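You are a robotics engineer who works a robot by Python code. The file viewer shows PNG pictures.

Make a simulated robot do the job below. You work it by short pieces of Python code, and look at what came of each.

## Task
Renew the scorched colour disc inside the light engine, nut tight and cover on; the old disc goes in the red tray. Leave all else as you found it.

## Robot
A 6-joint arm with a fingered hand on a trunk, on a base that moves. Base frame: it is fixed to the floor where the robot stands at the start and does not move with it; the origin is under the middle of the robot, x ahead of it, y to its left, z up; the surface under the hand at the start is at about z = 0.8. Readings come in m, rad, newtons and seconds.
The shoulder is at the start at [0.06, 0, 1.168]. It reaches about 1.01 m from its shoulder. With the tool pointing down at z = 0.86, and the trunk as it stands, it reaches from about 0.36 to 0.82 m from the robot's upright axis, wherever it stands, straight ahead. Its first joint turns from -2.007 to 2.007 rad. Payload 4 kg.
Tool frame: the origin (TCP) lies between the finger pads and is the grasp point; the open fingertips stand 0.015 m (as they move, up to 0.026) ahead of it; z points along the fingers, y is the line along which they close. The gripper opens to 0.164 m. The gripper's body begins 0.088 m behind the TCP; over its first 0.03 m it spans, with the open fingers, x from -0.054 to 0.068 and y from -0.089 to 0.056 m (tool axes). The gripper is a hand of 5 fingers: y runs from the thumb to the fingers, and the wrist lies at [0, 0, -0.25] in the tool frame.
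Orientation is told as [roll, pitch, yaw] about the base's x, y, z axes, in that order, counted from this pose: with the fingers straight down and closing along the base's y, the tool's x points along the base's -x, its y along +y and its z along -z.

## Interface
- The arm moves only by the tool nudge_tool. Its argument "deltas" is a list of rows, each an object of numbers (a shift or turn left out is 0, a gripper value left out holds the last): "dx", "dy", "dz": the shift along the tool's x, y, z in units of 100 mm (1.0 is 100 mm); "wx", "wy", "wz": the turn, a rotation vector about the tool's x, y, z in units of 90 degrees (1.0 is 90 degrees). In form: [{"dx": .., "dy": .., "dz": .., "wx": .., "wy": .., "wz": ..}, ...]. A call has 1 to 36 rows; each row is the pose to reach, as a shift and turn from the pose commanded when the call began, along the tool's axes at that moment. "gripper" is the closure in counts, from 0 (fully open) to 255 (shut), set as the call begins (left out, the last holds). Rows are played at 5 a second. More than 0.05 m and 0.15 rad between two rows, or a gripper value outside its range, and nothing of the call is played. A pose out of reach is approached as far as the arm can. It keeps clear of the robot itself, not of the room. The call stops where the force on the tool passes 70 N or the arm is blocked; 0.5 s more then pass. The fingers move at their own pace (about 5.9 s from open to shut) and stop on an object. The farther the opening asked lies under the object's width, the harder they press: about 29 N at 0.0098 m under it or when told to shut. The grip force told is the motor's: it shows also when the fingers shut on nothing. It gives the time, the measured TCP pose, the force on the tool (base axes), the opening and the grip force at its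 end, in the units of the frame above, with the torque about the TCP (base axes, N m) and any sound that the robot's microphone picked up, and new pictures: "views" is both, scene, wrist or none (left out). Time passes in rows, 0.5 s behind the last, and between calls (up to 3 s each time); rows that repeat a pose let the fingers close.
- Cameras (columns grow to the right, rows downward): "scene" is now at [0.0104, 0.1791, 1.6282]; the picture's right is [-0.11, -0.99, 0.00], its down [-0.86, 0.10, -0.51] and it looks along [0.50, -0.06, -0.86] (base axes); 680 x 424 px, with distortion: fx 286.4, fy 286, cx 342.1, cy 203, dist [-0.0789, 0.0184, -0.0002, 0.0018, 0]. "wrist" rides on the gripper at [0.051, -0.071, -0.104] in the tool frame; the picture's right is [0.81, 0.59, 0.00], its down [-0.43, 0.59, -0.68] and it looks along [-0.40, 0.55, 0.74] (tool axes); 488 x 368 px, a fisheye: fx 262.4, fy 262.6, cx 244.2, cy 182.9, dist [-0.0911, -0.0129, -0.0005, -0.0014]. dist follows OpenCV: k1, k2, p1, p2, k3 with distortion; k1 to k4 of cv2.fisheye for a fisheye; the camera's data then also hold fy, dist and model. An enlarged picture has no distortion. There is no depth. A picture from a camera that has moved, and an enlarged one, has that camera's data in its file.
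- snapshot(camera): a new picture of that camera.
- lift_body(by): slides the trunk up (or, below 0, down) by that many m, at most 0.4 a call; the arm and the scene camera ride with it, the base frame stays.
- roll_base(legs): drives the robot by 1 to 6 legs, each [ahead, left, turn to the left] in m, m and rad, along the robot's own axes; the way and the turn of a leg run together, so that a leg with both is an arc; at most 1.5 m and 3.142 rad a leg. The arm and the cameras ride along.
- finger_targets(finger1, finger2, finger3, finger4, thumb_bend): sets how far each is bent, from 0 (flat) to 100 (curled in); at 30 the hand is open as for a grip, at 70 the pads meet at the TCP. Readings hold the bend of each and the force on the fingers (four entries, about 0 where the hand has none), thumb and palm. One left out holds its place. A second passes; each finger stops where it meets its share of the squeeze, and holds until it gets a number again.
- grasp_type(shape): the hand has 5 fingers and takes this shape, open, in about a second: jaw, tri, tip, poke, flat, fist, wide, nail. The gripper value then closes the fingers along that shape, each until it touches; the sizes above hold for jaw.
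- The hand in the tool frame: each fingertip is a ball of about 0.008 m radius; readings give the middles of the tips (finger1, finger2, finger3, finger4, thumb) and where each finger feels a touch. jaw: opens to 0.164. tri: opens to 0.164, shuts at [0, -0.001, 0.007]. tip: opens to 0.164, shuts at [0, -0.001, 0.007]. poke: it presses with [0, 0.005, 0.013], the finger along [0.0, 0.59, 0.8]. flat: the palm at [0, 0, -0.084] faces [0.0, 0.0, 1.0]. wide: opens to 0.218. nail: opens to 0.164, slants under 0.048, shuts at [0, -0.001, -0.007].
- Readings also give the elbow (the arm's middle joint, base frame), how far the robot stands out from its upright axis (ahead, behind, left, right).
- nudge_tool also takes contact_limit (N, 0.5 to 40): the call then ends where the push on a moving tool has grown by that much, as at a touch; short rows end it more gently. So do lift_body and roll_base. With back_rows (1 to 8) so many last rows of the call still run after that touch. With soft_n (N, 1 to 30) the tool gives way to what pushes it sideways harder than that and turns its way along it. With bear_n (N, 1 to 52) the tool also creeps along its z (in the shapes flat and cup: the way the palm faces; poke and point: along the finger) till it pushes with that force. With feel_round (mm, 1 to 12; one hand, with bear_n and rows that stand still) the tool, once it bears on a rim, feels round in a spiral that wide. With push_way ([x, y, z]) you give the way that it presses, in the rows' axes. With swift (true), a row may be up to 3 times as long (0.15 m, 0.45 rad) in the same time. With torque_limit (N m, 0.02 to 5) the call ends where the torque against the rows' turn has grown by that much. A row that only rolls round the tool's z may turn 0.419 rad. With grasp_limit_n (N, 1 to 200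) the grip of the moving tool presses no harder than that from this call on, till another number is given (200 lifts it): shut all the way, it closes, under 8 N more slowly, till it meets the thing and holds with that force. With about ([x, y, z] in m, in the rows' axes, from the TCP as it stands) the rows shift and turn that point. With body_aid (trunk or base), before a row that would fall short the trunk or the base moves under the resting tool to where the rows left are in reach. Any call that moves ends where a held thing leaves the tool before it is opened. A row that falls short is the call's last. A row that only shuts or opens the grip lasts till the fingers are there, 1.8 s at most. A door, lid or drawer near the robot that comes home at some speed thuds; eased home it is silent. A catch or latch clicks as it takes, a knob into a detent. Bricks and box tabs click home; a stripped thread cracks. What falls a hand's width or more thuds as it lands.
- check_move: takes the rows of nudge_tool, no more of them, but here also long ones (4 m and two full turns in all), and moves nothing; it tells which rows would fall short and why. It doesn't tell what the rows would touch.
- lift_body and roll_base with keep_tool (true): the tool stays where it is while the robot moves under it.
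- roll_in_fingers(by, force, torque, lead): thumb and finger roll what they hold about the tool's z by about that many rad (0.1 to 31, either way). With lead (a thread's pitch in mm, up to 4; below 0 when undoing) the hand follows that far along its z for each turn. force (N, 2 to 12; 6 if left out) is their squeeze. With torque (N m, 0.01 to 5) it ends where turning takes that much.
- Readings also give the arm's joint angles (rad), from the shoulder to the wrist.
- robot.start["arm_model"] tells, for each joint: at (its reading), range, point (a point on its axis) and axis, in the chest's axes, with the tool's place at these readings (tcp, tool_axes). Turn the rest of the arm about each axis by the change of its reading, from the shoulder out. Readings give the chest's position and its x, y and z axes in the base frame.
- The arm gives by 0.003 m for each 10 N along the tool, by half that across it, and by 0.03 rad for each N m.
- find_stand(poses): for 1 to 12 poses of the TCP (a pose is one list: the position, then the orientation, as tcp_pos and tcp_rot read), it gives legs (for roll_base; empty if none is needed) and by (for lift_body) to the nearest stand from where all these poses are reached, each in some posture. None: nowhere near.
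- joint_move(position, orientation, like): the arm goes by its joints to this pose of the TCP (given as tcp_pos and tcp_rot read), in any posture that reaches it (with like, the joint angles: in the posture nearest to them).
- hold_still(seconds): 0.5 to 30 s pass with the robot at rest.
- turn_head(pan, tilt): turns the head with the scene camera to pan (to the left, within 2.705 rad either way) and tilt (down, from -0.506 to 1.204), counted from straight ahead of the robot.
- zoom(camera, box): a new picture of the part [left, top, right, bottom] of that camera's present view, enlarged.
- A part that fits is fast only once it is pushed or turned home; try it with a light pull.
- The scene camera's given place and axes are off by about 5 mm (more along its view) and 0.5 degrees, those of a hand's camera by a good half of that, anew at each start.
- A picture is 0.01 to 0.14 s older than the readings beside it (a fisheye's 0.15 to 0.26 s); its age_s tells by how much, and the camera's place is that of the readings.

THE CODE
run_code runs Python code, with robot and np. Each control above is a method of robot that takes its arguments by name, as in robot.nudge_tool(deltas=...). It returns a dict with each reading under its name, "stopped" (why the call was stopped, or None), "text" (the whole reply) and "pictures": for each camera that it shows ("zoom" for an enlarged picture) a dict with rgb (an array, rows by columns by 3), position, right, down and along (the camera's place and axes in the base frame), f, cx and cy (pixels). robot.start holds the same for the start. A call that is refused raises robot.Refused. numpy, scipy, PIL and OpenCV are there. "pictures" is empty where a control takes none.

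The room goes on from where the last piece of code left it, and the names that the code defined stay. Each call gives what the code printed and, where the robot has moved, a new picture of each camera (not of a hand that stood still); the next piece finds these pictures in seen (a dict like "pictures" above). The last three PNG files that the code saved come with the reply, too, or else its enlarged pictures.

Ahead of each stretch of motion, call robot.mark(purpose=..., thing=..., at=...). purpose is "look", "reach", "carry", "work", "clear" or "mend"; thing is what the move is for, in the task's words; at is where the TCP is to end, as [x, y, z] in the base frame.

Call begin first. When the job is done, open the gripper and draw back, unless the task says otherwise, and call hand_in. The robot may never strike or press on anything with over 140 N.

Request:
begin()

```text
The code runs in /workdir/runs/start0.
time_s: 0.0
tcp_pos: [0.4889, 0.0112, 0.969]
tcp_rot: [-0.002, 0.001, -0.001]
force: [0.3, -0.4, 0.1]
torque: [-0.01, -0.02, -0.02]
width: 0.1638
grasp_force: 0.1
shape: jaw
bend: [30.0, 30.0, 30.0, 30.0, 30.0]
finger forces: [0.0, 0.0, 0.1, 0.0, 0.0, 0.0]
fingertips: [[0.0852, -0.0282, 0.007], [0.0536, 0.0733, 0.0066], [-0.0527, 0.0722, 0.0075], [-0.0846, -0.0285, 0.0068], [0.0001, -0.0892, 0.0065]]
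joint angles: [-0.024, 0.271, 0.0, 2.15, 0.0, 0.721, -1.546]
elbow: [0.193, 0.0054, 1.5013]
trunk travel left (down, up): [-0.696, 0.294]
robot x, y, heading: [0.002, 0.0017, -0.002]
stands out: [0.585, 0.308, 0.308, 0.308]
chest position: [0.0014, 0.0011, 1.1685]
chest axes: [[1.0, 0.0, -0.0011], [0.0, 1.0, -0.0009], [0.0011, 0.0009, 1.0]]
head pan, tilt: [-0.113, 1.038]
at 0 s; pictures: scene, wrist
```

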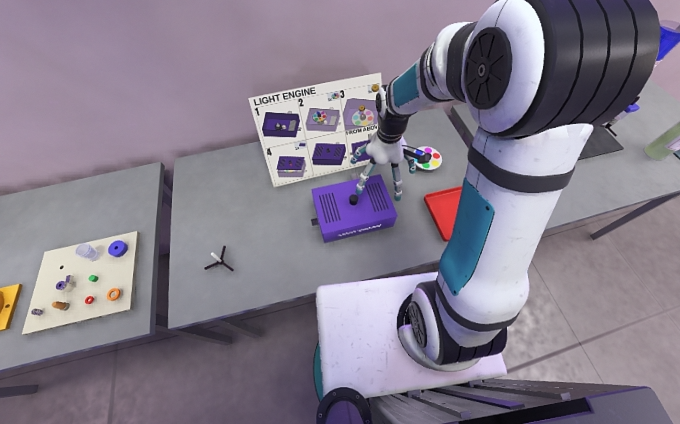

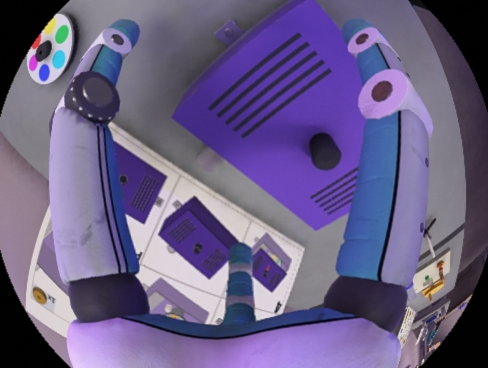

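```python
from PIL import Image
import cv2, json
def save(p,name):
    Image.fromarray(p['rgb']).save(name)
print(robot.start.keys())
for k,v in robot.start['pictures'].items():
    print(k,{a:b for a,b in v.items() if a!='rgb'})
print(robot.start['arm_model'])
z=robot.zoom(camera='scene',box=[240,65,400,195]); save(z['pictures']['zoom'],'z1.png')
print(z['text'], z['pictures']['zoom']['rgb'].shape)
z=robot.zoom(camera='scene',box=[295,160,415,255]); save(z['pictures']['zoom'],'z2.png')
z=robot.zoom(camera='scene',box=[390,130,490,245]); save(z['pictures']['zoom'],'z3.png')
```

```text
dict_keys(['stopped', 'text', 'time_s', 'tcp_pos', 'tcp_rot', 'force', 'torque', 'width', 'grasp_force', 'shape', 'bend', 'finger forces', 'fingertips', 'joint angles', 'elbow', 'trunk travel left (down, up)', 'robot x, y, heading', 'stands out', 'chest position', 'chest axes', 'head pan, tilt', 'pictures', 'arm_model'])
scene {'position': array([0.0104, 0.1791, 1.6282]), 'right': array([-0.113 , -0.9936,  0.001 ]), 'down': array([-0.8569,  0.0969, -0.5064]), 'along': array([ 0.503 , -0.0581, -0.8623]), 'f': 286.4, 'cx': 342.1, 'cy': 203.0, 'fy': 286.0, 'dist': array([-0.0789,  0.0184, -0.0002,  0.0018,  0.    ]), 'model': 'radial', 'age_s': 0.043}
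wrist {'position': array([ 0.4377, -0.0597,  1.0726]), 'right': array([-8.078e-01,  5.894e-01, -8.000e-04]), 'down': array([0.4339, 0.5955, 0.6761]), 'along': array([ 0.3989,  0.5459, -0.7369]), 'f': 262.4, 'cx': 244.2, 'cy': 182.9, 'fy': 262.6, 'dist': array([-0.0911, -0.0129, -0.0005, -0.0014]), 'model': 'fisheye', 'age_s': 0.239}
{'at': [-0.02513, 0.27105, 0.0, 2.15059, -0.00017, 0.71995, -1.54566], 'range': [[-1.95477, 1.95477], [-0.31416, 2.70526], [0.0, 0.0], [0.03491, 2.56563], [-2.86234, 2.86234], [-1.41372, 1.41372], [-3.00197, 3.00197]], 'point': [[0.0588, -0.0009, -0.0996], [0.0587, -0.001, 0.0004], [0.0869, -0.0004, 0.1024], [0.1902, 0.002, 0.33], [0.3049, 0.0049, 0.2586], [0.4863, 0.0096, 0.0521], [0.4864, 0.0097, -0.0179]], 'axis': [[0.0011, 0.0009, -1.0], [-0.025, 0.9997, 0.0009], [0.0, 0.0, 0.0], [-0.025, 0.9997, 0.0009], [0.6601, 0.0172, -0.751], [-0.0251, 0.9997, 0.0008], [0.0012, 0.0008, -1.0]], 'slides': [False, False, False, False, False, False, False], 'tcp': [0.4866, 0.0098, -0.1979], 'tool_axes': [[-1.0, 0.0, -0.0012], [0.0, 1.0, 0.0008], [0.0012, 0.0008, -1.0]]}
3.15 times; it has an f, cx and cy of its own (423, 680, 3)
at 0 s; pictures: z1.png, z2.png, z3.png
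```

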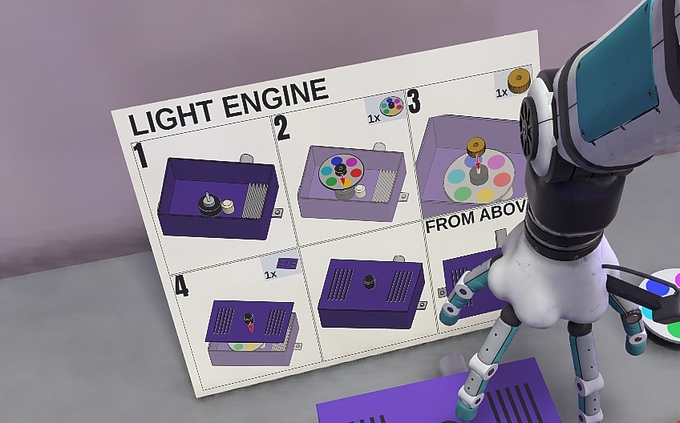

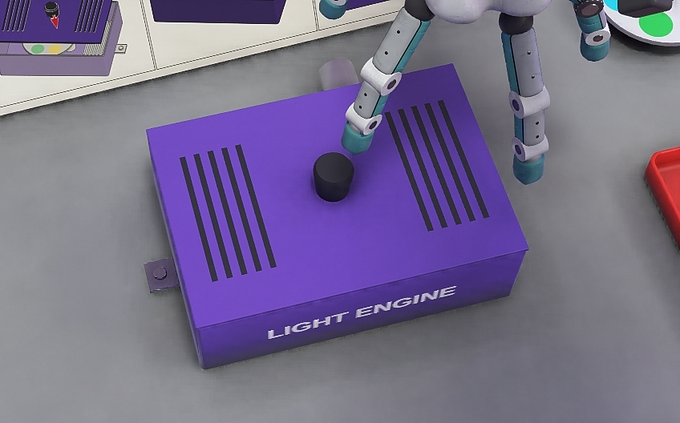

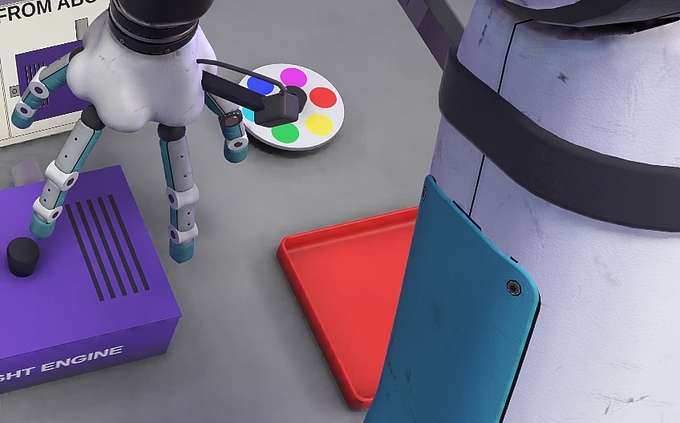

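```python
def zoom(cam,box,name):
    z=robot.zoom(camera=cam,box=box); p=z['pictures']['zoom']; save(p,name); return p
a=zoom('scene',[255,95,345,150],'z1.png')
b=zoom('scene',[320,78,395,135],'z2.png')
c=zoom('wrist',[10,0,110,95],'z3.png')
```

```text
at 0 s; pictures: z1.png, z2.png, z3.png
```

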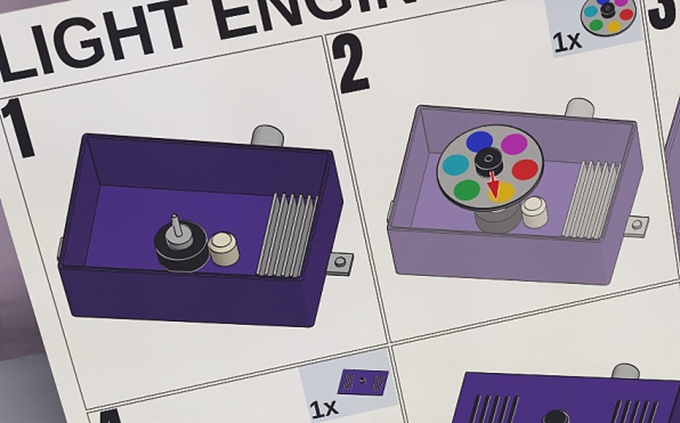

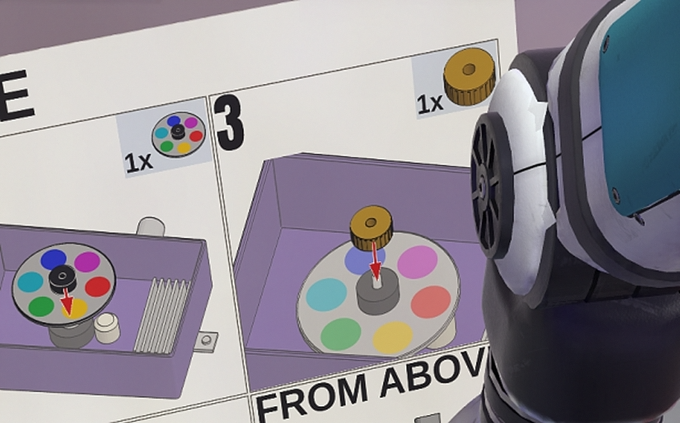

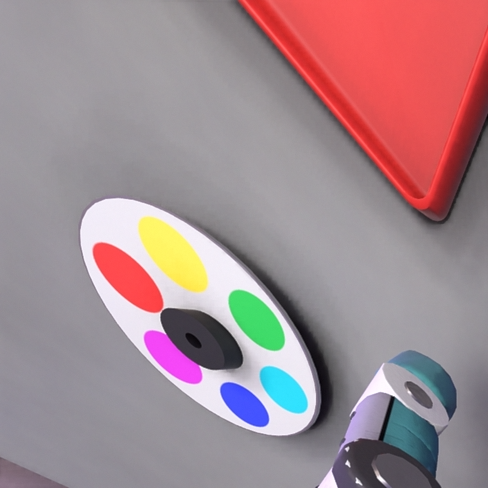

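```python
a=zoom('scene',[185,230,265,285],'z1.png')
b=zoom('wrist',[160,0,420,240],'z2.png')
c=zoom('wrist',[20,160,320,350],'z3.png')
```

```text
at 0 s; pictures: z1.png, z2.png, z3.png
```

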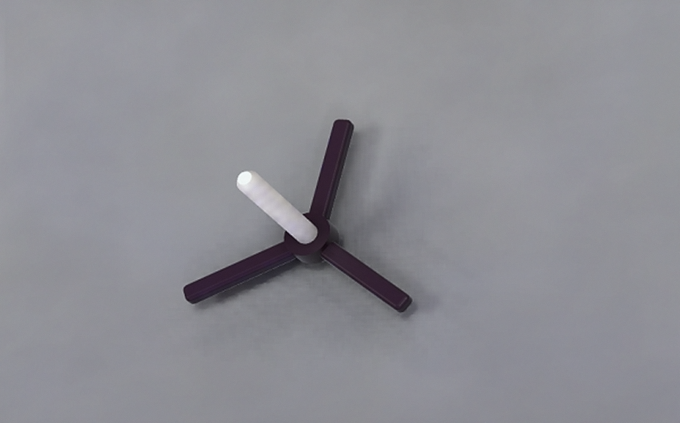

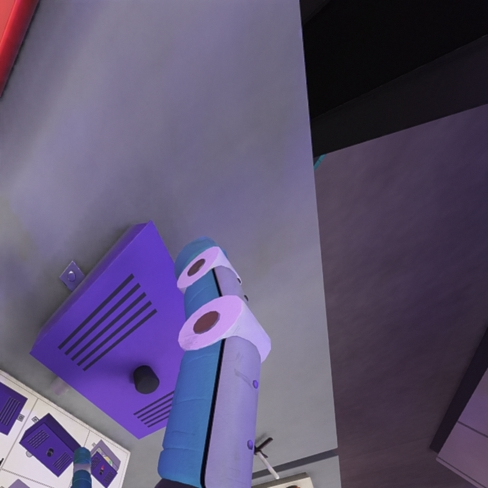

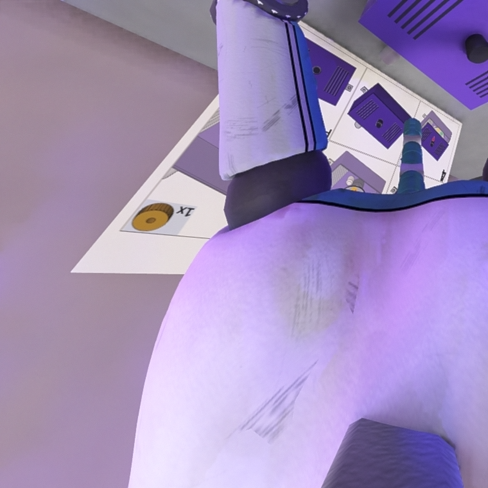

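```python
from scipy.spatial.transform import Rotation as Rot
def ray(p,u,v):
    fx=p['f']; fy=p.get('fy',fx) or fx
    K=np.array([[fx,0,p['cx']],[0,fy,p['cy']],[0,0,1.]])
    d=p.get('dist'); pt=np.array([[[u,v]]],float)
    if d is None or len(d)==0: x,y=(u-p['cx'])/fx,(v-p['cy'])/fy
    elif p.get('model')=='fisheye': x,y=cv2.fisheye.undistortPoints(pt,K,np.array(d,float))[0,0]
    else: x,y=cv2.undistortPointsIter(pt,K,np.array(d,float),None,None,(3,100,1e-9))[0,0]
    r=x*np.array(p['right'])+y*np.array(p['down'])+np.array(p['along'])
    return np.array(p['position'],float), r/np.linalg.norm(r)
def proj(p,P):
    P=np.atleast_2d(P)-np.array(p['position'])
    M=np.array([p['right'],p['down'],p['along']]); Q=np.linalg.solve(M.T,P.T).T
    fx=p['f']; fy=p.get('fy',fx) or fx
    K=np.array([[fx,0,p['cx']],[0,fy,p['cy']],[0,0,1.]]); d=p.get('dist')
    if d is None or len(d)==0: return np.c_[fx*Q[:,0]/Q[:,2]+p['cx'],fy*Q[:,1]/Q[:,2]+p['cy']]
    if p.get('model')=='fisheye': return cv2.fisheye.projectPoints(Q[None].copy(),np.zeros(3),np.zeros(3),K,np.array(d,float))[0][0]
    return cv2.projectPoints(Q.copy(),np.zeros(3),np.zeros(3),K,np.array(d,float))[0][:,0]
def onz(p,u,v,z):
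    o,r=ray(p,u,v); return o+r*(z-o[2])/r[2]
def tri(*rs):
    A=np.zeros((3,3));b=np.zeros(3)
    for o,r in rs:
        M=np.eye(3)-np.outer(r,r);A+=M;b+=M@o
    X=np.linalg.solve(A,b)
    return X,[np.linalg.norm(np.cross(X-o,r)) for o,r in rs]
np.set_printoptions(precision=4,suppress=True)
S0=robot.start['pictures']['scene'];W0=robot.start['pictures']['wrist']
s_box=zoom('scene',[300,170,410,245],'z1.png')
w_knob=zoom('wrist',[285,110,365,190],'z2.png')
Image.fromarray(W0['rgb']).resize((488*3,368*3),Image.LANCZOS).save('z3.png')
for p in (s_box,w_knob): print({a:b for a,b in p.items() if a!='rgb'})
```

```text
{'position': array([0.0104, 0.1791, 1.6282]), 'right': array([-0.113 , -0.9936,  0.001 ]), 'down': array([-0.8569,  0.0969, -0.5064]), 'along': array([ 0.503 , -0.0581, -0.8623]), 'f': 1605.7, 'cx': 267.2, 'cy': 186.3, 'age_s': 0.043}
{'position': array([ 0.4377, -0.0597,  1.0726]), 'right': array([-0.8078,  0.5894, -0.0008]), 'down': array([0.4339, 0.5955, 0.6761]), 'along': array([ 0.3989,  0.5459, -0.7369]), 'f': 1310.2, 'cx': -205.7, 'cy': 433.5, 'age_s': 0.239}
at 0 s; pictures: z1.png, z2.png, z3.png
```

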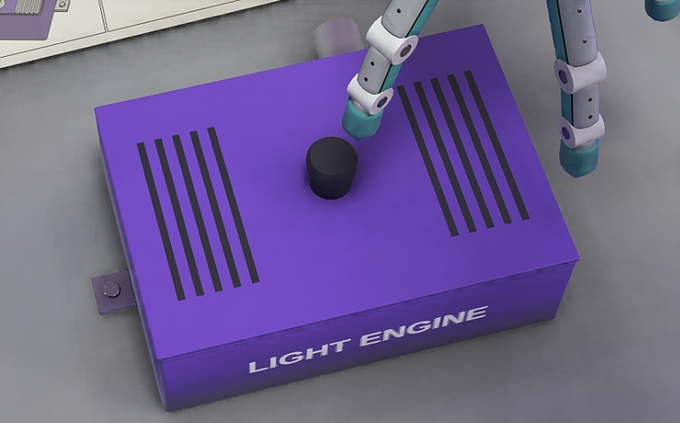

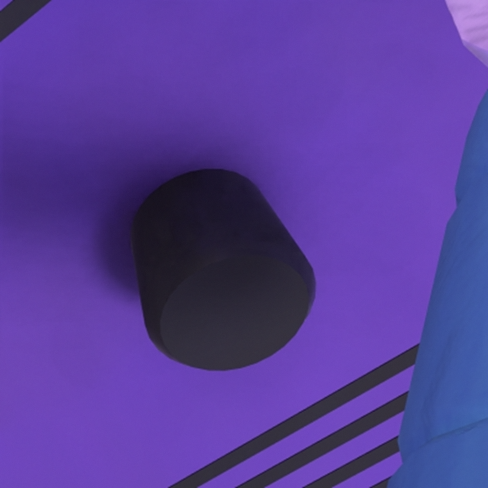

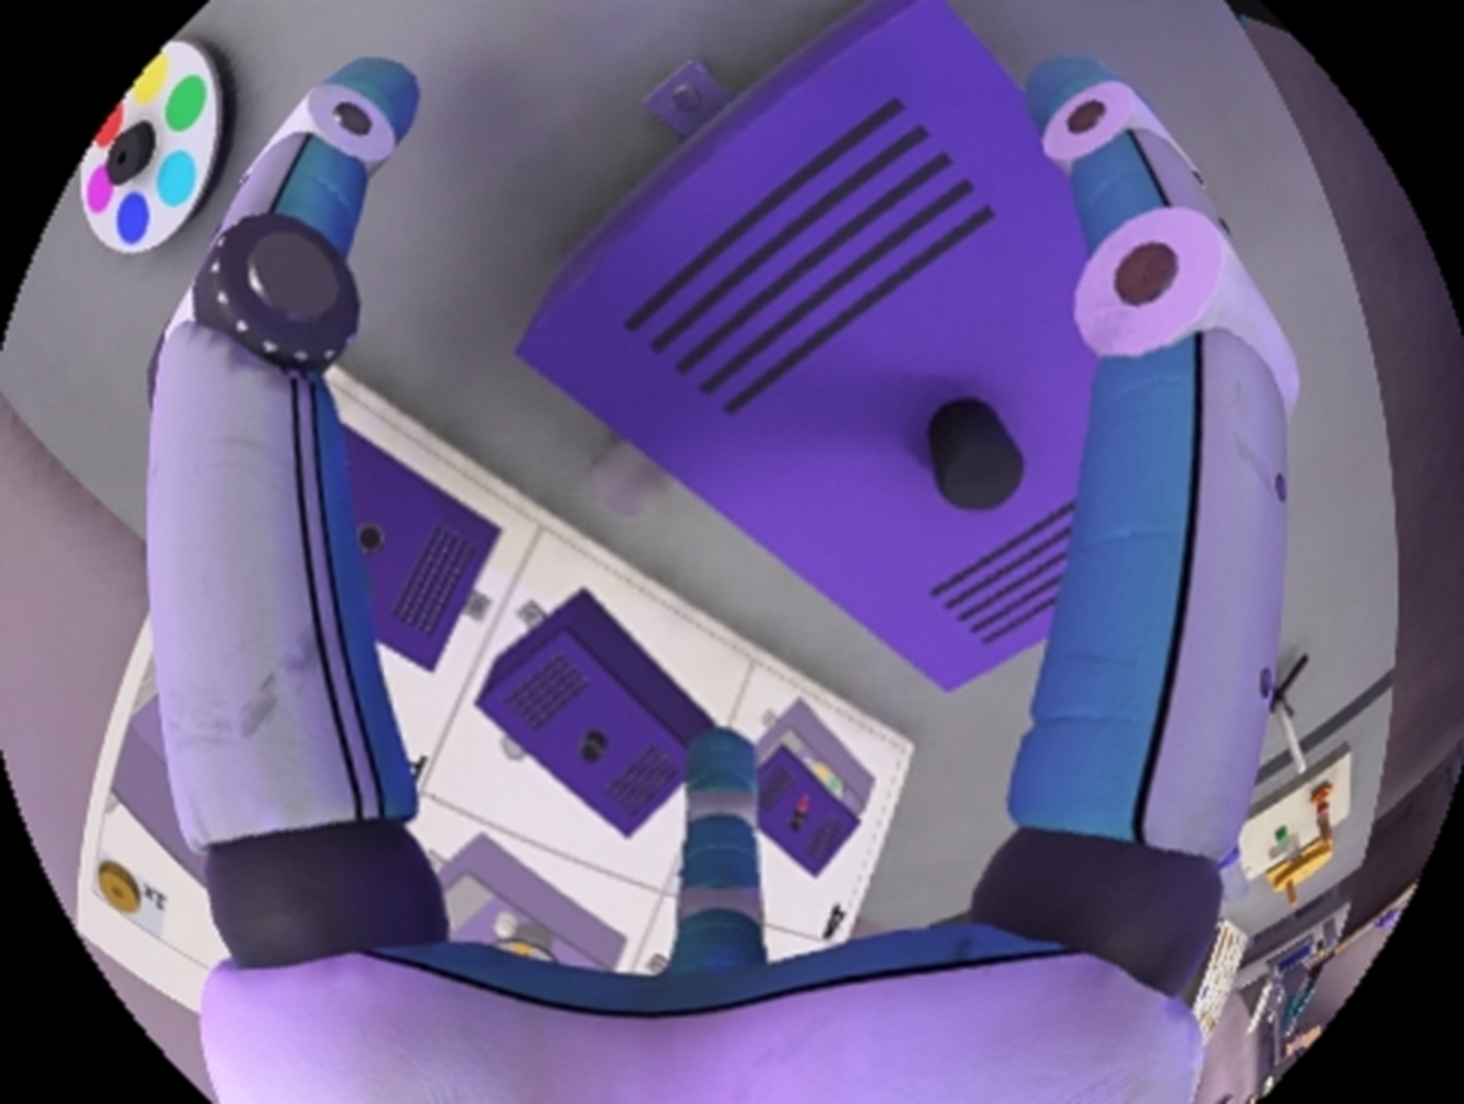

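```python
def w3(u,v): return ray(W0,(u+.5)/3-.5,(v+.5)/3-.5)
print('knob top',tri(ray(s_box,331,156),ray(w_knob,234,313)))
print('far right',tri(ray(s_box,483,24),w3(515,350)))
print('far left',tri(ray(s_box,95,108),w3(948,692)))
print('slot',tri(ray(s_box,468,71),w3(628,327)), tri(ray(s_box,526,219),w3(900,102)),tri(ray(s_box,455,236),w3(992,210)))
print('slot L',tri(ray(s_box,211,128),w3(932,594)),tri(ray(s_box,140,143),w3(984,642)))
for z in (0.86,0.87):
    C=[onz(s_box,*q,z) for q in [(95,108),(483,24),(579,260),(155,359)]]
    print(z,np.array(C),np.mean(C,0),[np.linalg.norm(C[i]-C[i-1]) for i in range(4)])
print('bottom',onz(s_box,166,411,0.8),onz(s_box,556,318,0.8))
s_disc=zoom('scene',[405,138,455,178],'z1.png')
w_disc=zoom('wrist',[20,8,85,90],'z2.png')
```

```text
knob top (array([0.4561, 0.094 , 0.8928]), [np.float64(0.0016663294930320894), np.float64(0.0016663294930322945)])
far right (array([ 0.5564, -0.0115,  0.8599]), [np.float64(0.001560525423721092), np.float64(0.0015605254237211718)])
far left (array([0.5203, 0.2194, 0.8655]), [np.float64(0.0024158999983854706), np.float64(0.002415899998385506)])
slot (array([0.5223, 0.004 , 0.8626]), [np.float64(0.0014984138917956407), np.float64(0.0014984138917954156)]) (array([ 0.4196, -0.0099,  0.8647]), [np.float64(0.00030069691474507893), np.float64(0.00030069691474494676)]) (array([0.4135, 0.0308, 0.8656]), [np.float64(0.0008398368519955622), np.float64(0.0008398368519957008)])
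slot L (array([0.4989, 0.1554, 0.8661]), [np.float64(0.0022893907744947436), np.float64(0.0022893907744946517)]) (array([0.493 , 0.1958, 0.8666]), [np.float64(0.0021222612357329083), np.float64(0.0021222612357330566)])
0.86 [[ 0.5211  0.2192  0.86  ]
 [ 0.5545 -0.0117  0.86  ]
 [ 0.3937 -0.0349  0.86  ]
 [ 0.3612  0.1973  0.86  ]] [0.4576 0.0925 0.86  ] [np.float64(0.1613339862067926), np.float64(0.23331513884401753), np.float64(0.16250618951575013), np.float64(0.23444208631527752)]
0.87 [[ 0.5144  0.2187  0.87  ]
 [ 0.5474 -0.0092  0.87  ]
 [ 0.3887 -0.0321  0.87  ]
 [ 0.3567  0.1971  0.87  ]] [0.4518 0.0936 0.87  ] [np.float64(0.15923383017702442), np.float64(0.23027797223579027), np.float64(0.16039077439578456), np.float64(0.23139024973215752)]
bottom [0.3567 0.1951 0.8   ] [ 0.3884 -0.0307  0.8   ]
at 0 s; pictures: z1.png, z2.png
```

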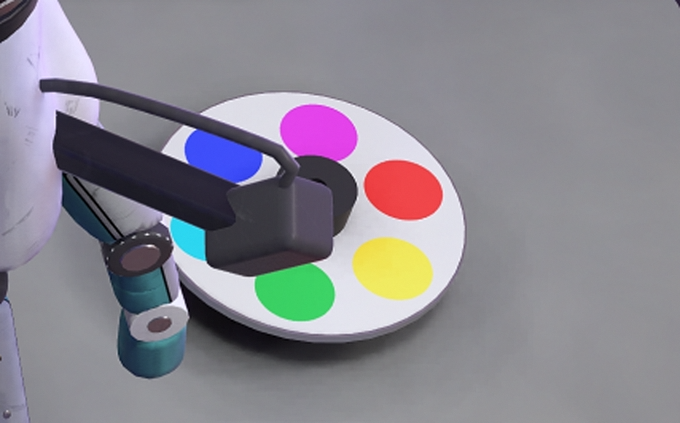

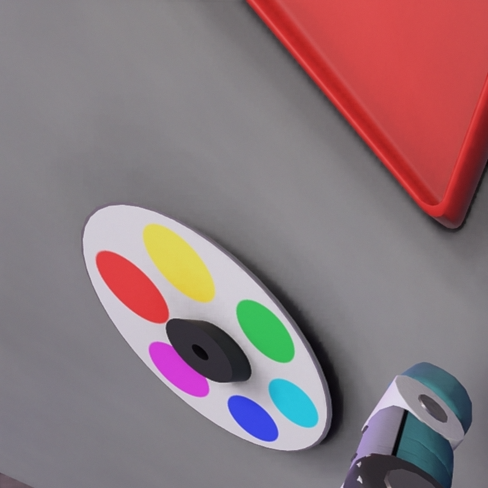

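```python
pts={}
for n,a,b in [('red',(403,190),(132,287)),('yel',(392,268),(179,263)),('grn',(295,291),(265,331)),('mag',(318,133),(179,369)),('blu',(223,155),(253,418)),('hole',(319,184),(200,352))]:
    pts[n]=tri(ray(s_disc,*a),ray(w_disc,*b)); print(n,pts[n])
zz=pts['red'][0][2]
print([onz(s_disc,*q,zz) for q in [(465,230),(280,92),(340,335),(163,148)]])
print('hub edge',onz(s_disc,357,190,pts['hole'][0][2]),onz(s_disc,312,155,pts['hole'][0][2]))
print('knob edges',onz(s_box,305,160,0.89),onz(s_box,358,160,0.89))
for n,q in dict(tray1=(424,196),tray2=(445,241),tray3=(461,187),tripod=(221,261),tabNL=(168,328),tabFL=(175,158),tabN=(440,261),boardL=(275,187),boardR=(360,165),boardTL=(249,97),boardTR=(381,73)).items(): print(n,onz(S0,*q,0.8))
```

```text
red (array([ 0.6152, -0.221 ,  0.8571]), [np.float64(0.001485284262082068), np.float64(0.0014852842620822553)])
yel (array([ 0.5904, -0.2131,  0.8494]), [np.float64(0.0024252514415496165), np.float64(0.0024252514415495164)])
grn (array([ 0.5845, -0.1791,  0.8505]), [np.float64(0.0033235032017212133), np.float64(0.0033235032017211535)])
mag (array([ 0.6295, -0.1928,  0.8704]), [np.float64(0.0004149318407037655), np.float64(0.0004149318407035574)])
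blu (array([ 0.6045, -0.1501,  0.8935]), [np.float64(0.0018701507288051854), np.float64(0.0018701507288051444)])
hole (array([ 0.6046, -0.184 ,  0.8767]), [np.float64(0.0008741079849641452), np.float64(0.0008741079849641898)])
[array([ 0.5945, -0.2365,  0.8571]), array([ 0.6601, -0.1911,  0.8571]), array([ 0.5568, -0.1836,  0.8571]), array([ 0.6402, -0.1454,  0.8571])]
hub edge [ 0.5998 -0.1958  0.8767] [ 0.6158 -0.1851  0.8767]
knob edges [0.455  0.1073 0.89  ] [0.4518 0.0789 0.89  ]
tray1 [ 0.4896 -0.1582  0.8   ]
tray2 [ 0.3194 -0.182   0.8   ]
tray3 [ 0.5114 -0.2988  0.8   ]
tripod [0.3311 0.5134 0.8   ]
tabNL [0.149  0.6476 0.8   ]
tabFL [0.7635 0.7355 0.8   ]
tabN [ 0.2576 -0.1479  0.8   ]
boardL [0.5842 0.3485 0.8   ]
boardR [0.6459 0.0404 0.8   ]
boardTL [1.0772 0.4694 0.8   ]
boardTR [ 1.1754 -0.137   0.8   ]
at 0 s; pictures: none, as the robot has not moved
```

```python
def topdown(p,z,x0,x1,y0,y1,res=0.001,grid=0.05):
    xs=np.arange(x1,x0,-res); ys=np.arange(y1,y0,-res)
    X,Y=np.meshgrid(xs,ys,indexing='ij'); P=np.c_[X.ravel(),Y.ravel(),np.full(X.size,z)]
    uv=proj(p,P).reshape(X.shape+(2,)).astype(np.float32)
    im=cv2.remap(np.ascontiguousarray(p['rgb']),uv[...,0],uv[...,1],cv2.INTER_CUBIC)
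    if grid:
        ov=im.copy()
        for gx in np.arange(np.ceil(x0/grid)*grid,x1,grid):
            r=int(round((x1-gx)/res)); cv2.line(ov,(0,r),(im.shape[1],r),(255,255,0),1); cv2.putText(ov,'%.3g'%gx,(0,r-2),0,0.4,(255,255,255),1)
        for gy in np.arange(np.ceil(y0/grid)*grid,y1,grid):
            c=int(round((y1-gy)/res)); cv2.line(ov,(c,0),(c,im.shape[0]),(255,255,0),1); cv2.putText(ov,'%.3g'%round(gy,4),(c+2,12),0,0.4,(255,255,255),1)
        im=cv2.addWeighted(im,0.5,ov,0.5,0)
    return im
Image.fromarray(topdown(S0,0.8,0.1,0.85,-0.4,0.75)).save('z1.png')
```

```text
at 0 s; pictures: z1.png
```

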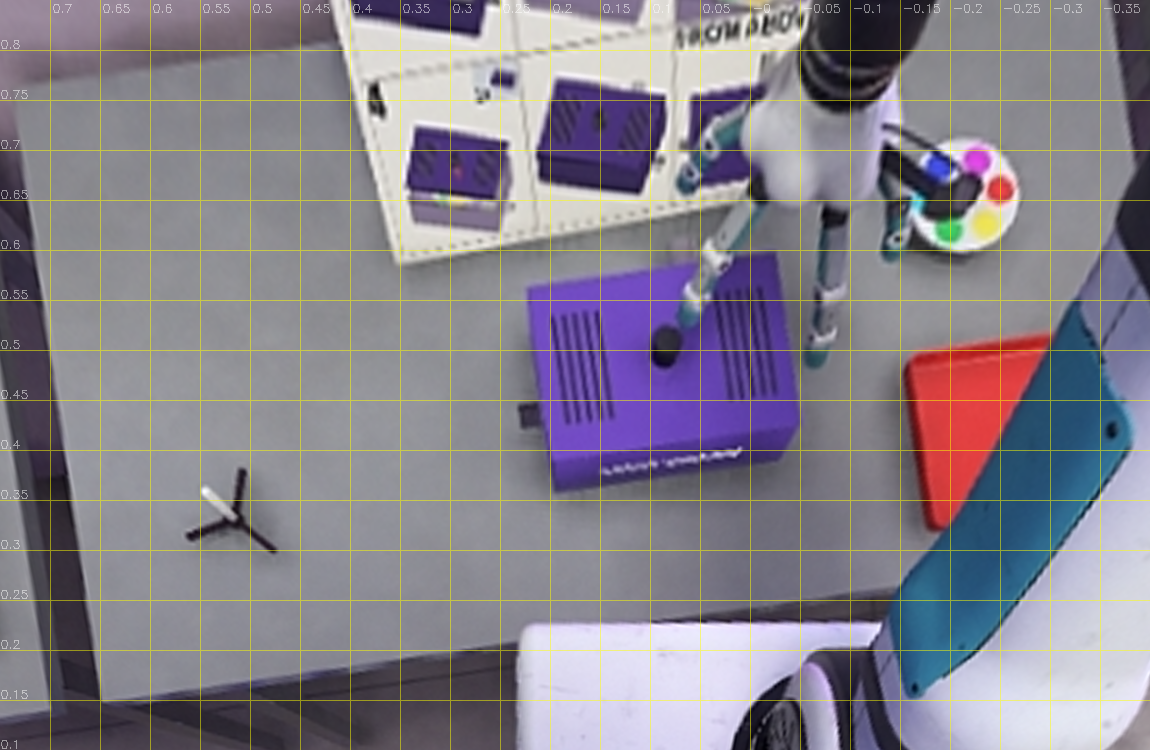

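```python
R0=np.diag([-1.,1,-1])
last=dict(robot.start)
def Rof(rpy): return Rot.from_euler('xyz',rpy).as_matrix()@R0
def pose(r=None):
    r=r or last; return np.array(r['tcp_pos'],float),Rof(r['tcp_rot'])
def brief(r,full=False):
    if full: print(r['text']); return
    skip=('joint angles','elbow','trunk travel','robot x','stands out','chest','head pan')
    print('\n'.join(l for l in r['text'].split('\n') if not l.startswith(skip)))
def call(fn,quiet=False,**k):
    global last
    r=getattr(robot,fn)(**k)
    if 'tcp_pos' in r: last=r
    if not quiet: brief(r)
    return r
def row(p,R,p0,Ra):
    d=Ra.T@(p-p0)/0.1; w=Rot.from_matrix(Ra.T@R).as_rotvec()/(np.pi/2)
    return dict(dx=float(d[0]),dy=float(d[1]),dz=float(d[2]),wx=float(w[0]),wy=float(w[1]),wz=float(w[2]))
def rounded(pts,rad):
    pts=[np.array(q,float) for q in pts]; out=[pts[0]]
    for i in range(1,len(pts)-1):
        a,b,c=pts[i-1:i+2]; la,lc=np.linalg.norm(a-b),np.linalg.norm(c-b)
        ra=min(rad,la*(0.5 if i>1 else 0.9)); rc=min(rad,lc*(0.5 if i<len(pts)-2 else 0.9))
        s=b+(a-b)/la*ra; e=b+(c-b)/lc*rc
        out+=[(1-t)**2*s+2*t*(1-t)*b+t*t*e for t in np.linspace(0,1,15)]
    return np.array(out+[pts[-1]])
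def path(wps,rpy=None,n=None,rad=0.03,v=0.12,hold=0,rs=(0,1)):
    p0,Ra=pose(); Rb=Ra if rpy is None else Rof(rpy)
    C=rounded([p0]+list(wps),rad); s=np.r_[0,np.cumsum(np.linalg.norm(np.diff(C,axis=0),axis=1))]
    w=Rot.from_matrix(Ra.T@Rb).as_rotvec()
    if n is None: n=int(max(3,np.ceil(s[-1]/(v*0.2)),np.ceil(np.linalg.norm(w)/0.085/(rs[1]-rs[0]))))
    rows=[]
    for k in range(1,n+1):
        t=k/n; u=t*t*(3-2*t)
        p=np.array([np.interp(u*s[-1],s,C[:,j]) for j in range(3)])
        ur=np.clip((u-rs[0])/(rs[1]-rs[0]),0,1)
        rows.append(row(p,Ra@Rot.from_rotvec(w*ur).as_matrix(),p0,Ra))
    return rows+[rows[-1]]*hold
def go(wps,rpy=None,n=None,rad=0.03,v=0.12,hold=0,rs=(0,1),**k):
    return call('nudge_tool',deltas=path(wps,rpy,n,rad,v,hold,rs),**k)
def tips(r=None):
    r=r or last; p,R=pose(r); return p+np.array(r['fingertips'])@R.T
robot.mark(purpose='reach',thing='cover',at=[0.456,0.093,0.89])
r=go([[0.456,0.093,0.965],[0.456,0.093,0.932]],rpy=[0,0,0],n=18,gripper=172,views='both')
W1=r['pictures']['wrist'];S1=r['pictures']['scene']
```

```text
time_s: 6.7
tcp_pos: [0.4567, 0.0933, 0.9329]
tcp_rot: [-0.002, 0.001, -0.001]
force: [-0.6, -0.2, 0.1]
torque: [0.01, 0.0, -0.01]
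width: 0.0531
grasp_force: 0.1
shape: jaw
bend: [57.0, 57.0, 57.0, 57.0, 57.0]
finger forces: [0.1, 0.1, 0.1, 0.0, 0.0, 0.1]
fingertips: [[0.0322, -0.0104, 0.0053], [0.0194, 0.0283, 0.0065], [-0.0202, 0.0274, 0.0051], [-0.0318, -0.0102, 0.007], [0.0, -0.0349, 0.0069]]
joints allow a turn about the tool's z of: [4.363, -1.571]
at 7 s; pictures: scene, wrist
```

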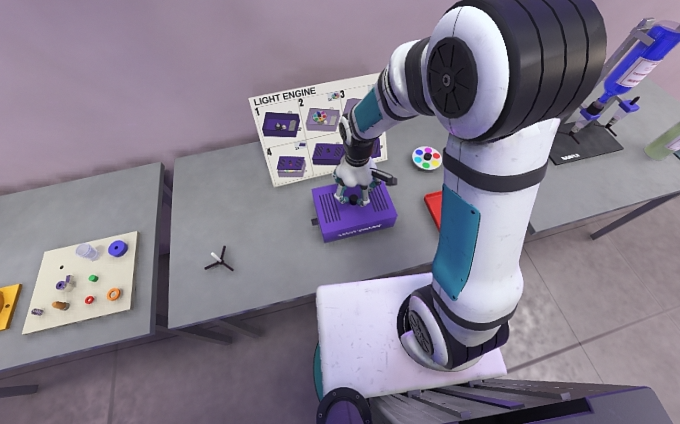

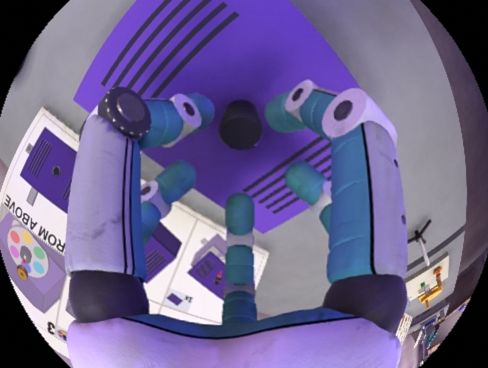

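```python
w_knob1=zoom('wrist',[200,85,280,165],'z1.png')
s_disc1=zoom('scene',[402,138,452,178],'z2.png')
s_box1=zoom('scene',[300,170,410,245],'z3.png')
print({a:b for a,b in w_knob1.items() if a!='rgb'})
print(proj(w_knob1,[[0.456,0.093,0.8928],[0.456,0.093,0.864]]))
```

```text
{'position': array([0.4037, 0.0216, 1.0373]), 'right': array([-0.8099,  0.5866,  0.0008]), 'down': array([0.4332, 0.5971, 0.6752]), 'along': array([ 0.3957,  0.5472, -0.7377]), 'f': 1460.7, 'cx': 269.4, 'cy': 587.5, 'age_s': 0.236}
[[264.3206 303.9878]
 [264.7221 184.6674]]
at 7 s; pictures: z1.png, z2.png, z3.png
```

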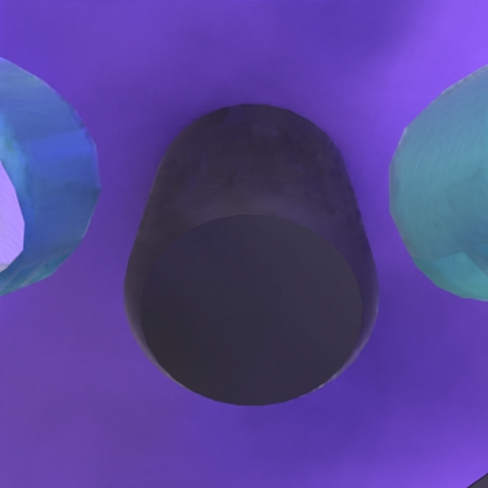

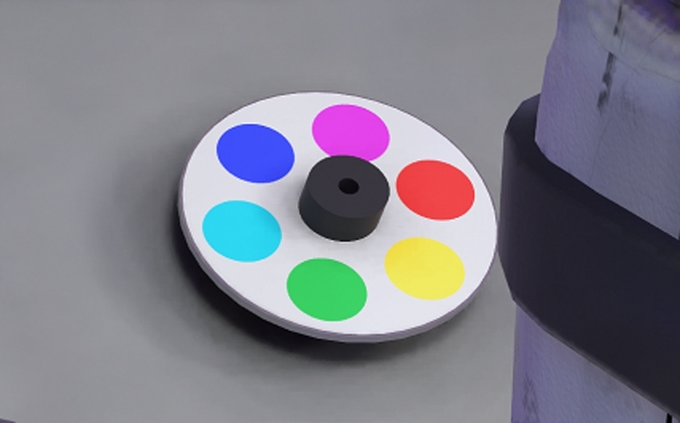

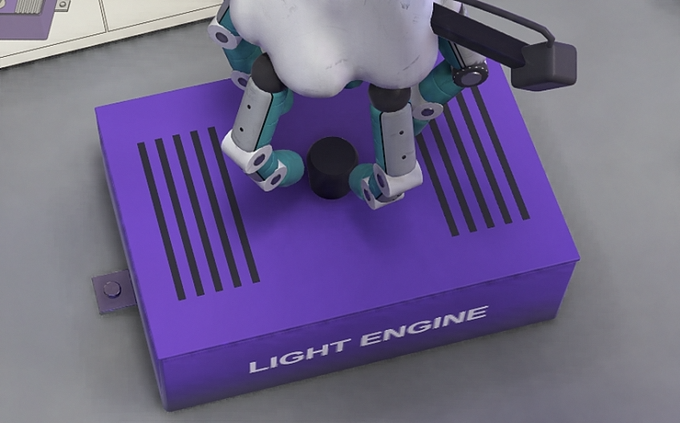

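```python
print(tri(ray(w_knob,234,313),ray(w_knob1,251.5,310)))
print(tri(ray(s_box,331,156),ray(w_knob1,251.5,310)))
print(onz(w_knob1,124,295,0.888),onz(w_knob1,379,295,0.888),np.linalg.norm(onz(w_knob1,124,295,0.888)-onz(w_knob1,379,295,0.888)))
T=tips(); print(T); print(proj(W1,T))
im=cv2.resize(W1['rgb'],None,fx=3,fy=3,interpolation=cv2.INTER_CUBIC)
for P,q in zip(T,proj(W1,T)):
    cv2.circle(im,tuple(int(round((c+.5)*3-.5)) for c in q),int(0.008/np.linalg.norm(P-W1['position'])*262*3),(255,255,0),1)
Image.fromarray(im).save('z1.png')
```

```text
(array([0.4566, 0.0911, 0.897 ]), [np.float64(0.0005581064607785691), np.float64(0.0005581064607785893)])
(array([0.4573, 0.0934, 0.8901]), [np.float64(0.00130614764797481), np.float64(0.0013061476479750544)])
[0.4703 0.0847 0.888 ] [0.4462 0.1023 0.888 ] 0.029858637342003537
[[0.4245 0.0829 0.9277]
 [0.4373 0.1216 0.9264]
 [0.4769 0.1207 0.9277]
 [0.4885 0.0831 0.9259]
 [0.4567 0.0584 0.9261]]
[[283.693  123.9655]
 [298.1181 181.8111]
 [242.1895 209.8078]
 [187.8902 179.7758]
 [200.258  120.8148]]
at 7 s; pictures: z1.png
```

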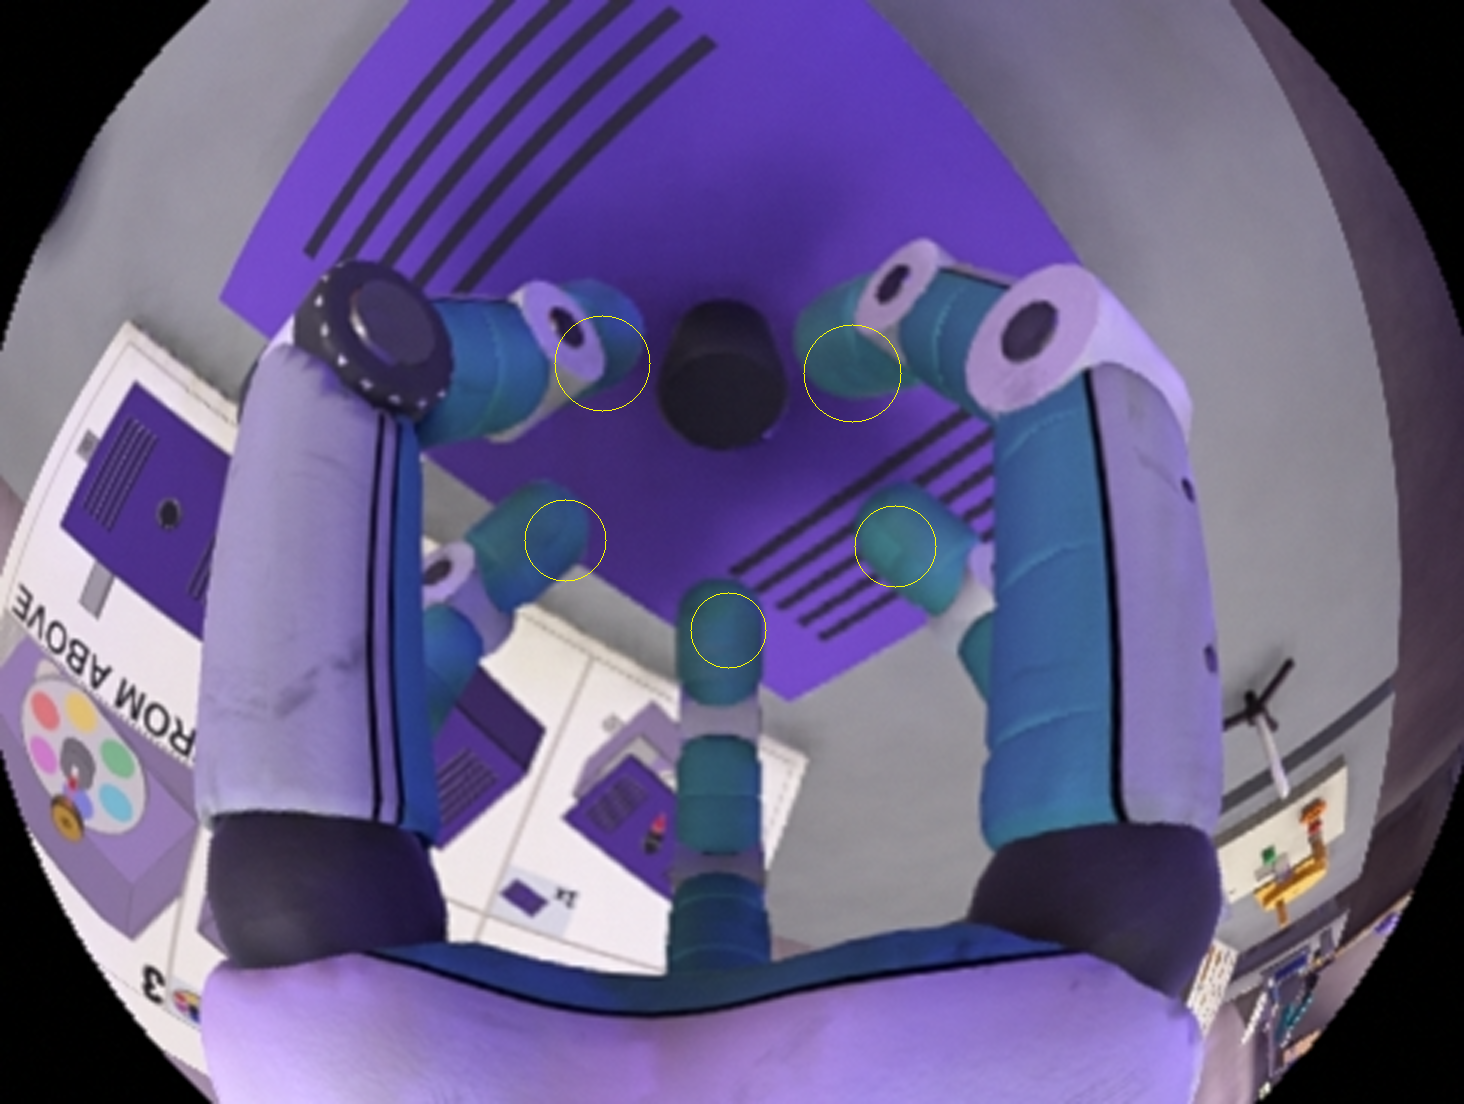

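```python
r=go([[0.4565,0.0945,0.887]],rpy=[0,0,0],n=8,gripper=190,contact_limit=6)
if not r['stopped']:
    r=call('nudge_tool',deltas=[{}]*2,gripper=255,grasp_limit_n=18,views='both')
    print(tips())
```

```text
time_s: 9.8
tcp_pos: [0.4556, 0.0931, 0.8884]
tcp_rot: [-0.002, 0.001, -0.001]
force: [0.4, 0.6, 0.9]
torque: [-0.01, 0.04, -0.02]
width: 0.0417
grasp_force: 0.0
shape: jaw
bend: [60.0, 60.0, 60.0, 60.0, 60.0]
finger forces: [0.1, 0.1, 0.0, 0.1, 0.7, 0.0]
fingertips: [[0.0276, -0.0087, 0.0064], [0.0169, 0.0242, 0.0067], [-0.0172, 0.0239, 0.0062], [-0.0273, -0.0075, 0.0061], [0.0001, -0.029, 0.0069]]
touch: [-, -, -, -, [-0.0014, -0.0311, 0.0162]]
joints allow a turn about the tool's z of: [4.363, -1.571]
stopped in row 8: the force on the tool changed by as much as was asked; the commanded pose now lies on the row's line, as far along as the tool got
at 10 s; pictures: scene, wrist
```

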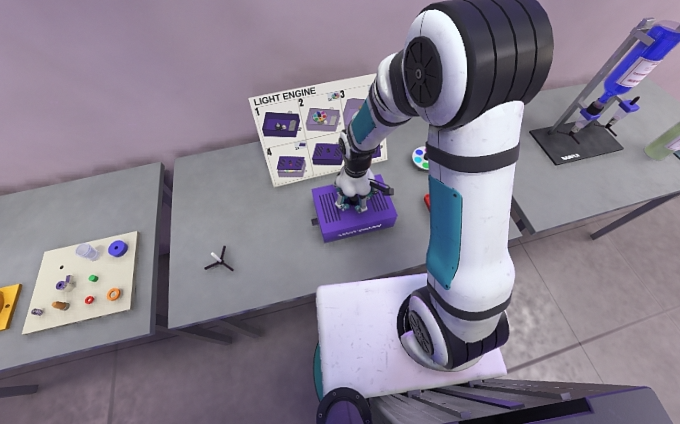

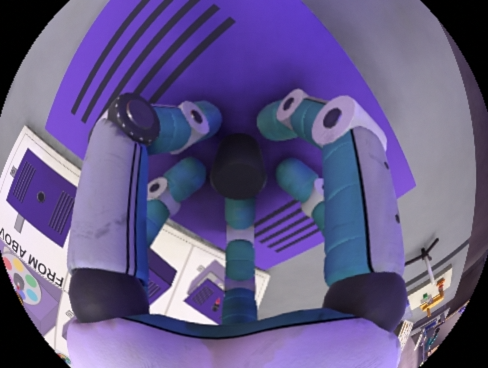

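```python
W2=seen['wrist']; r2=last
w_knob2=zoom('wrist',[190,110,290,210],'z1.png')
r=call('nudge_tool',deltas=[{'dz':-0.02}]*3,gripper=255,grasp_limit_n=18,views='both')
print(tips())
W3=r['pictures']['wrist']; r3=r
w_knob3=zoom('wrist',[190,110,290,210],'z2.png')
```

```text
time_s: 10.8
tcp_pos: [0.4547, 0.0946, 0.8905]
tcp_rot: [-0.002, 0.001, -0.001]
force: [-0.9, 0.7, 1.8]
mean force: [0.11, -0.32, 0.45]
torque: [0.01, 0.0, 0.0]
width: 0.0185
grasp_force: 6.8
shape: jaw
bend: [64.0, 64.0, 64.0, 64.0, 66.0]
finger forces: [1.5, 1.1, 1.5, 0.7, 1.0, 0.0]
fingertips: [[0.018, -0.0058, 0.0072], [0.0108, 0.0161, 0.0068], [-0.0117, 0.0173, 0.0081], [-0.0184, -0.0059, 0.007], [-0.0005, -0.0182, 0.008]]
touch: [[0.0111, -0.003, 0.007], [0.0073, 0.0106, 0.0074], [-0.0072, 0.0103, 0.0078], [-0.0135, -0.0025, 0.0069], [0.0001, -0.0121, 0.0068]]
joints allow a turn about the tool's z of: [4.363, -1.571]
[[0.4367 0.0888 0.8833]
 [0.4439 0.1107 0.8837]
 [0.4664 0.1119 0.8824]
 [0.4731 0.0887 0.8835]
 [0.4552 0.0764 0.8825]]
at 11 s; pictures: scene, wrist, z1.png, z2.png
```

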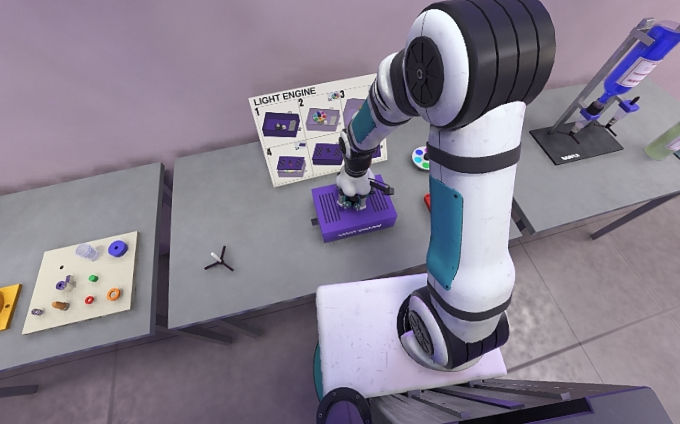

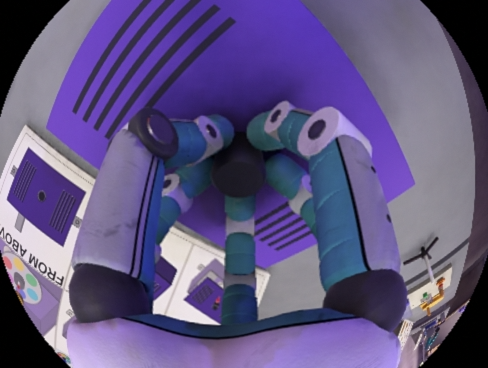

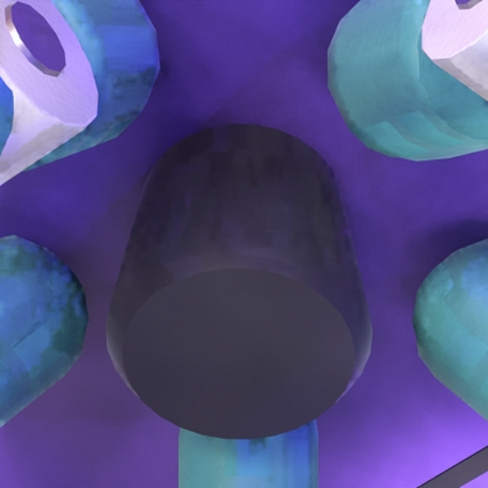

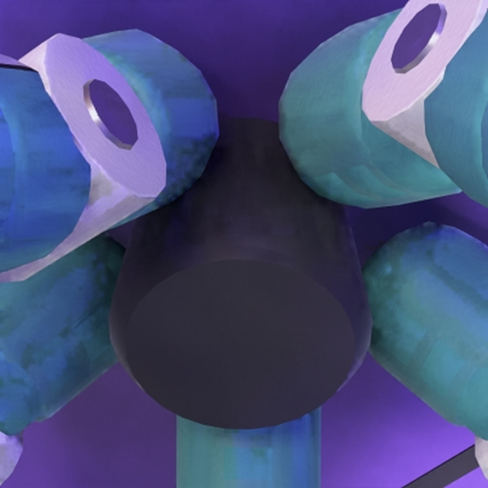

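```python
COVER_ON=np.array([0.4553,0.094,0.8905])
robot.mark(purpose='carry',thing='cover',at=[0.47,0.378,0.835])
p0,_=pose()
r=go([p0+[0,0,0.04]],n=7,contact_limit=25,views='both')
W4=r['pictures']['wrist']; r4=r
s_=zoom('scene',[300,160,410,245],'z1.png')
```

```text
time_s: 12.9
tcp_pos: [0.4551, 0.0944, 0.9316]
tcp_rot: [0.0, 0.001, -0.001]
force: [-0.5, 0.3, -3.2]
torque: [0.01, -0.01, -0.04]
width: 0.0192
grasp_force: 17.8
shape: jaw
bend: [66.0, 66.0, 65.0, 65.0, 66.0]
finger forces: [15.2, 16.0, 17.0, 16.3, 19.1, 0.0]
fingertips: [[0.0165, -0.0045, 0.0062], [0.0097, 0.0148, 0.006], [-0.0108, 0.0157, 0.006], [-0.0172, -0.005, 0.0064], [0.0001, -0.0162, 0.0063]]
touch: [[0.01, -0.003, 0.0063], [0.0068, 0.0111, 0.0068], [-0.0095, 0.011, 0.0064], [-0.0128, -0.0028, 0.0059], [-0.0001, -0.0118, 0.0055]]
joints allow a turn about the tool's z of: [4.363, -1.571]
at 13 s; pictures: scene, wrist, z1.png
```

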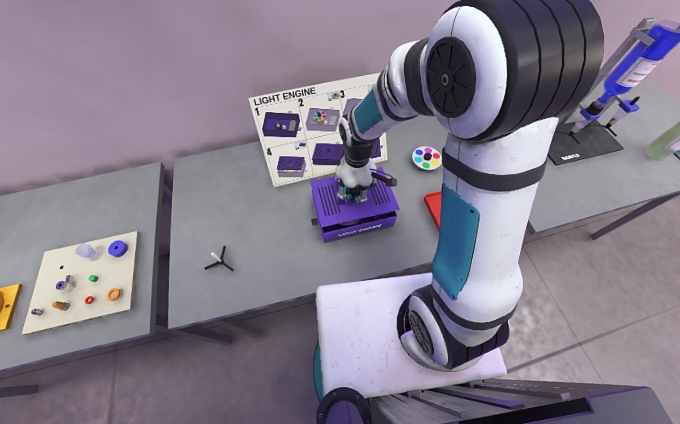

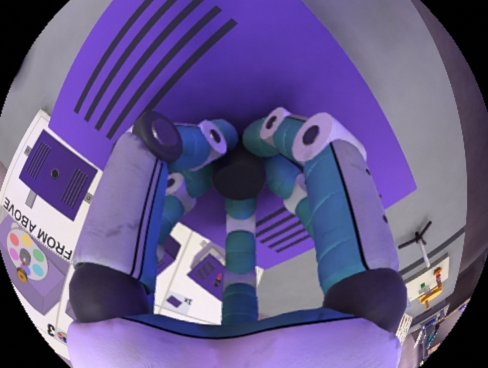

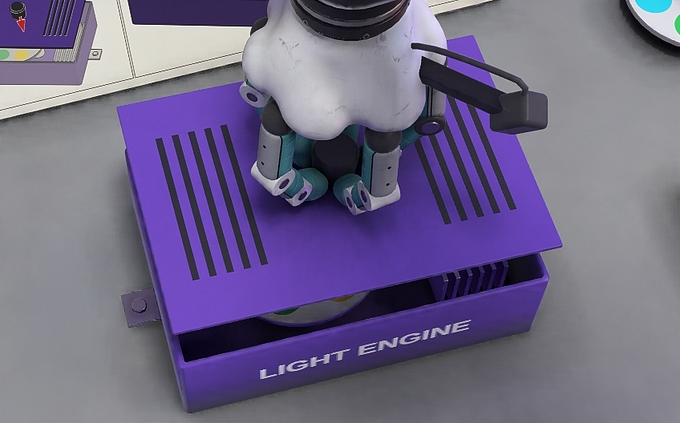

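```python
r=go([[0.468,0.378,0.932],[0.468,0.378,0.856]],n=18,rad=0.03,quiet=True)
print(r['tcp_pos'],r['force'],r['stopped'])
r=go([[0.468,0.378,0.822]],n=12,contact_limit=4,views='both')
s_in=zoom('scene',[300,170,410,245],'z1.png')
s_c=zoom('scene',[195,170,335,275],'z2.png')
```

```text
[0.4667, 0.3789, 0.856] [-0.5, -0.4, -3.1] None
time_s: 19.7
tcp_pos: [0.4679, 0.3767, 0.8259]
tcp_rot: [0.005, -0.001, 0.0]
force: [0.2, 1.0, -1.3]
torque: [-0.09, -0.07, -0.05]
width: 0.0192
grasp_force: 17.7
shape: jaw
bend: [66.0, 66.0, 65.0, 65.0, 66.0]
finger forces: [14.9, 15.5, 17.9, 17.7, 18.6, 0.0]
fingertips: [[0.016, -0.0058, 0.0054], [0.0097, 0.0148, 0.006], [-0.0108, 0.0157, 0.006], [-0.0173, -0.0046, 0.0057], [0.0001, -0.0162, 0.0063]]
touch: [[0.0097, -0.0032, 0.0062], [0.0065, 0.0112, 0.0064], [-0.0093, 0.0106, 0.0058], [-0.0136, -0.0023, 0.0063], [0.0, -0.0118, 0.0057]]
joints allow a turn about the tool's z of: [3.84, -2.094]
stopped in row 11: the force on the tool changed by as much as was asked; the commanded pose now lies on the row's line, as far along as the tool got
at 20 s; pictures: scene, wrist, z1.png, z2.png
```

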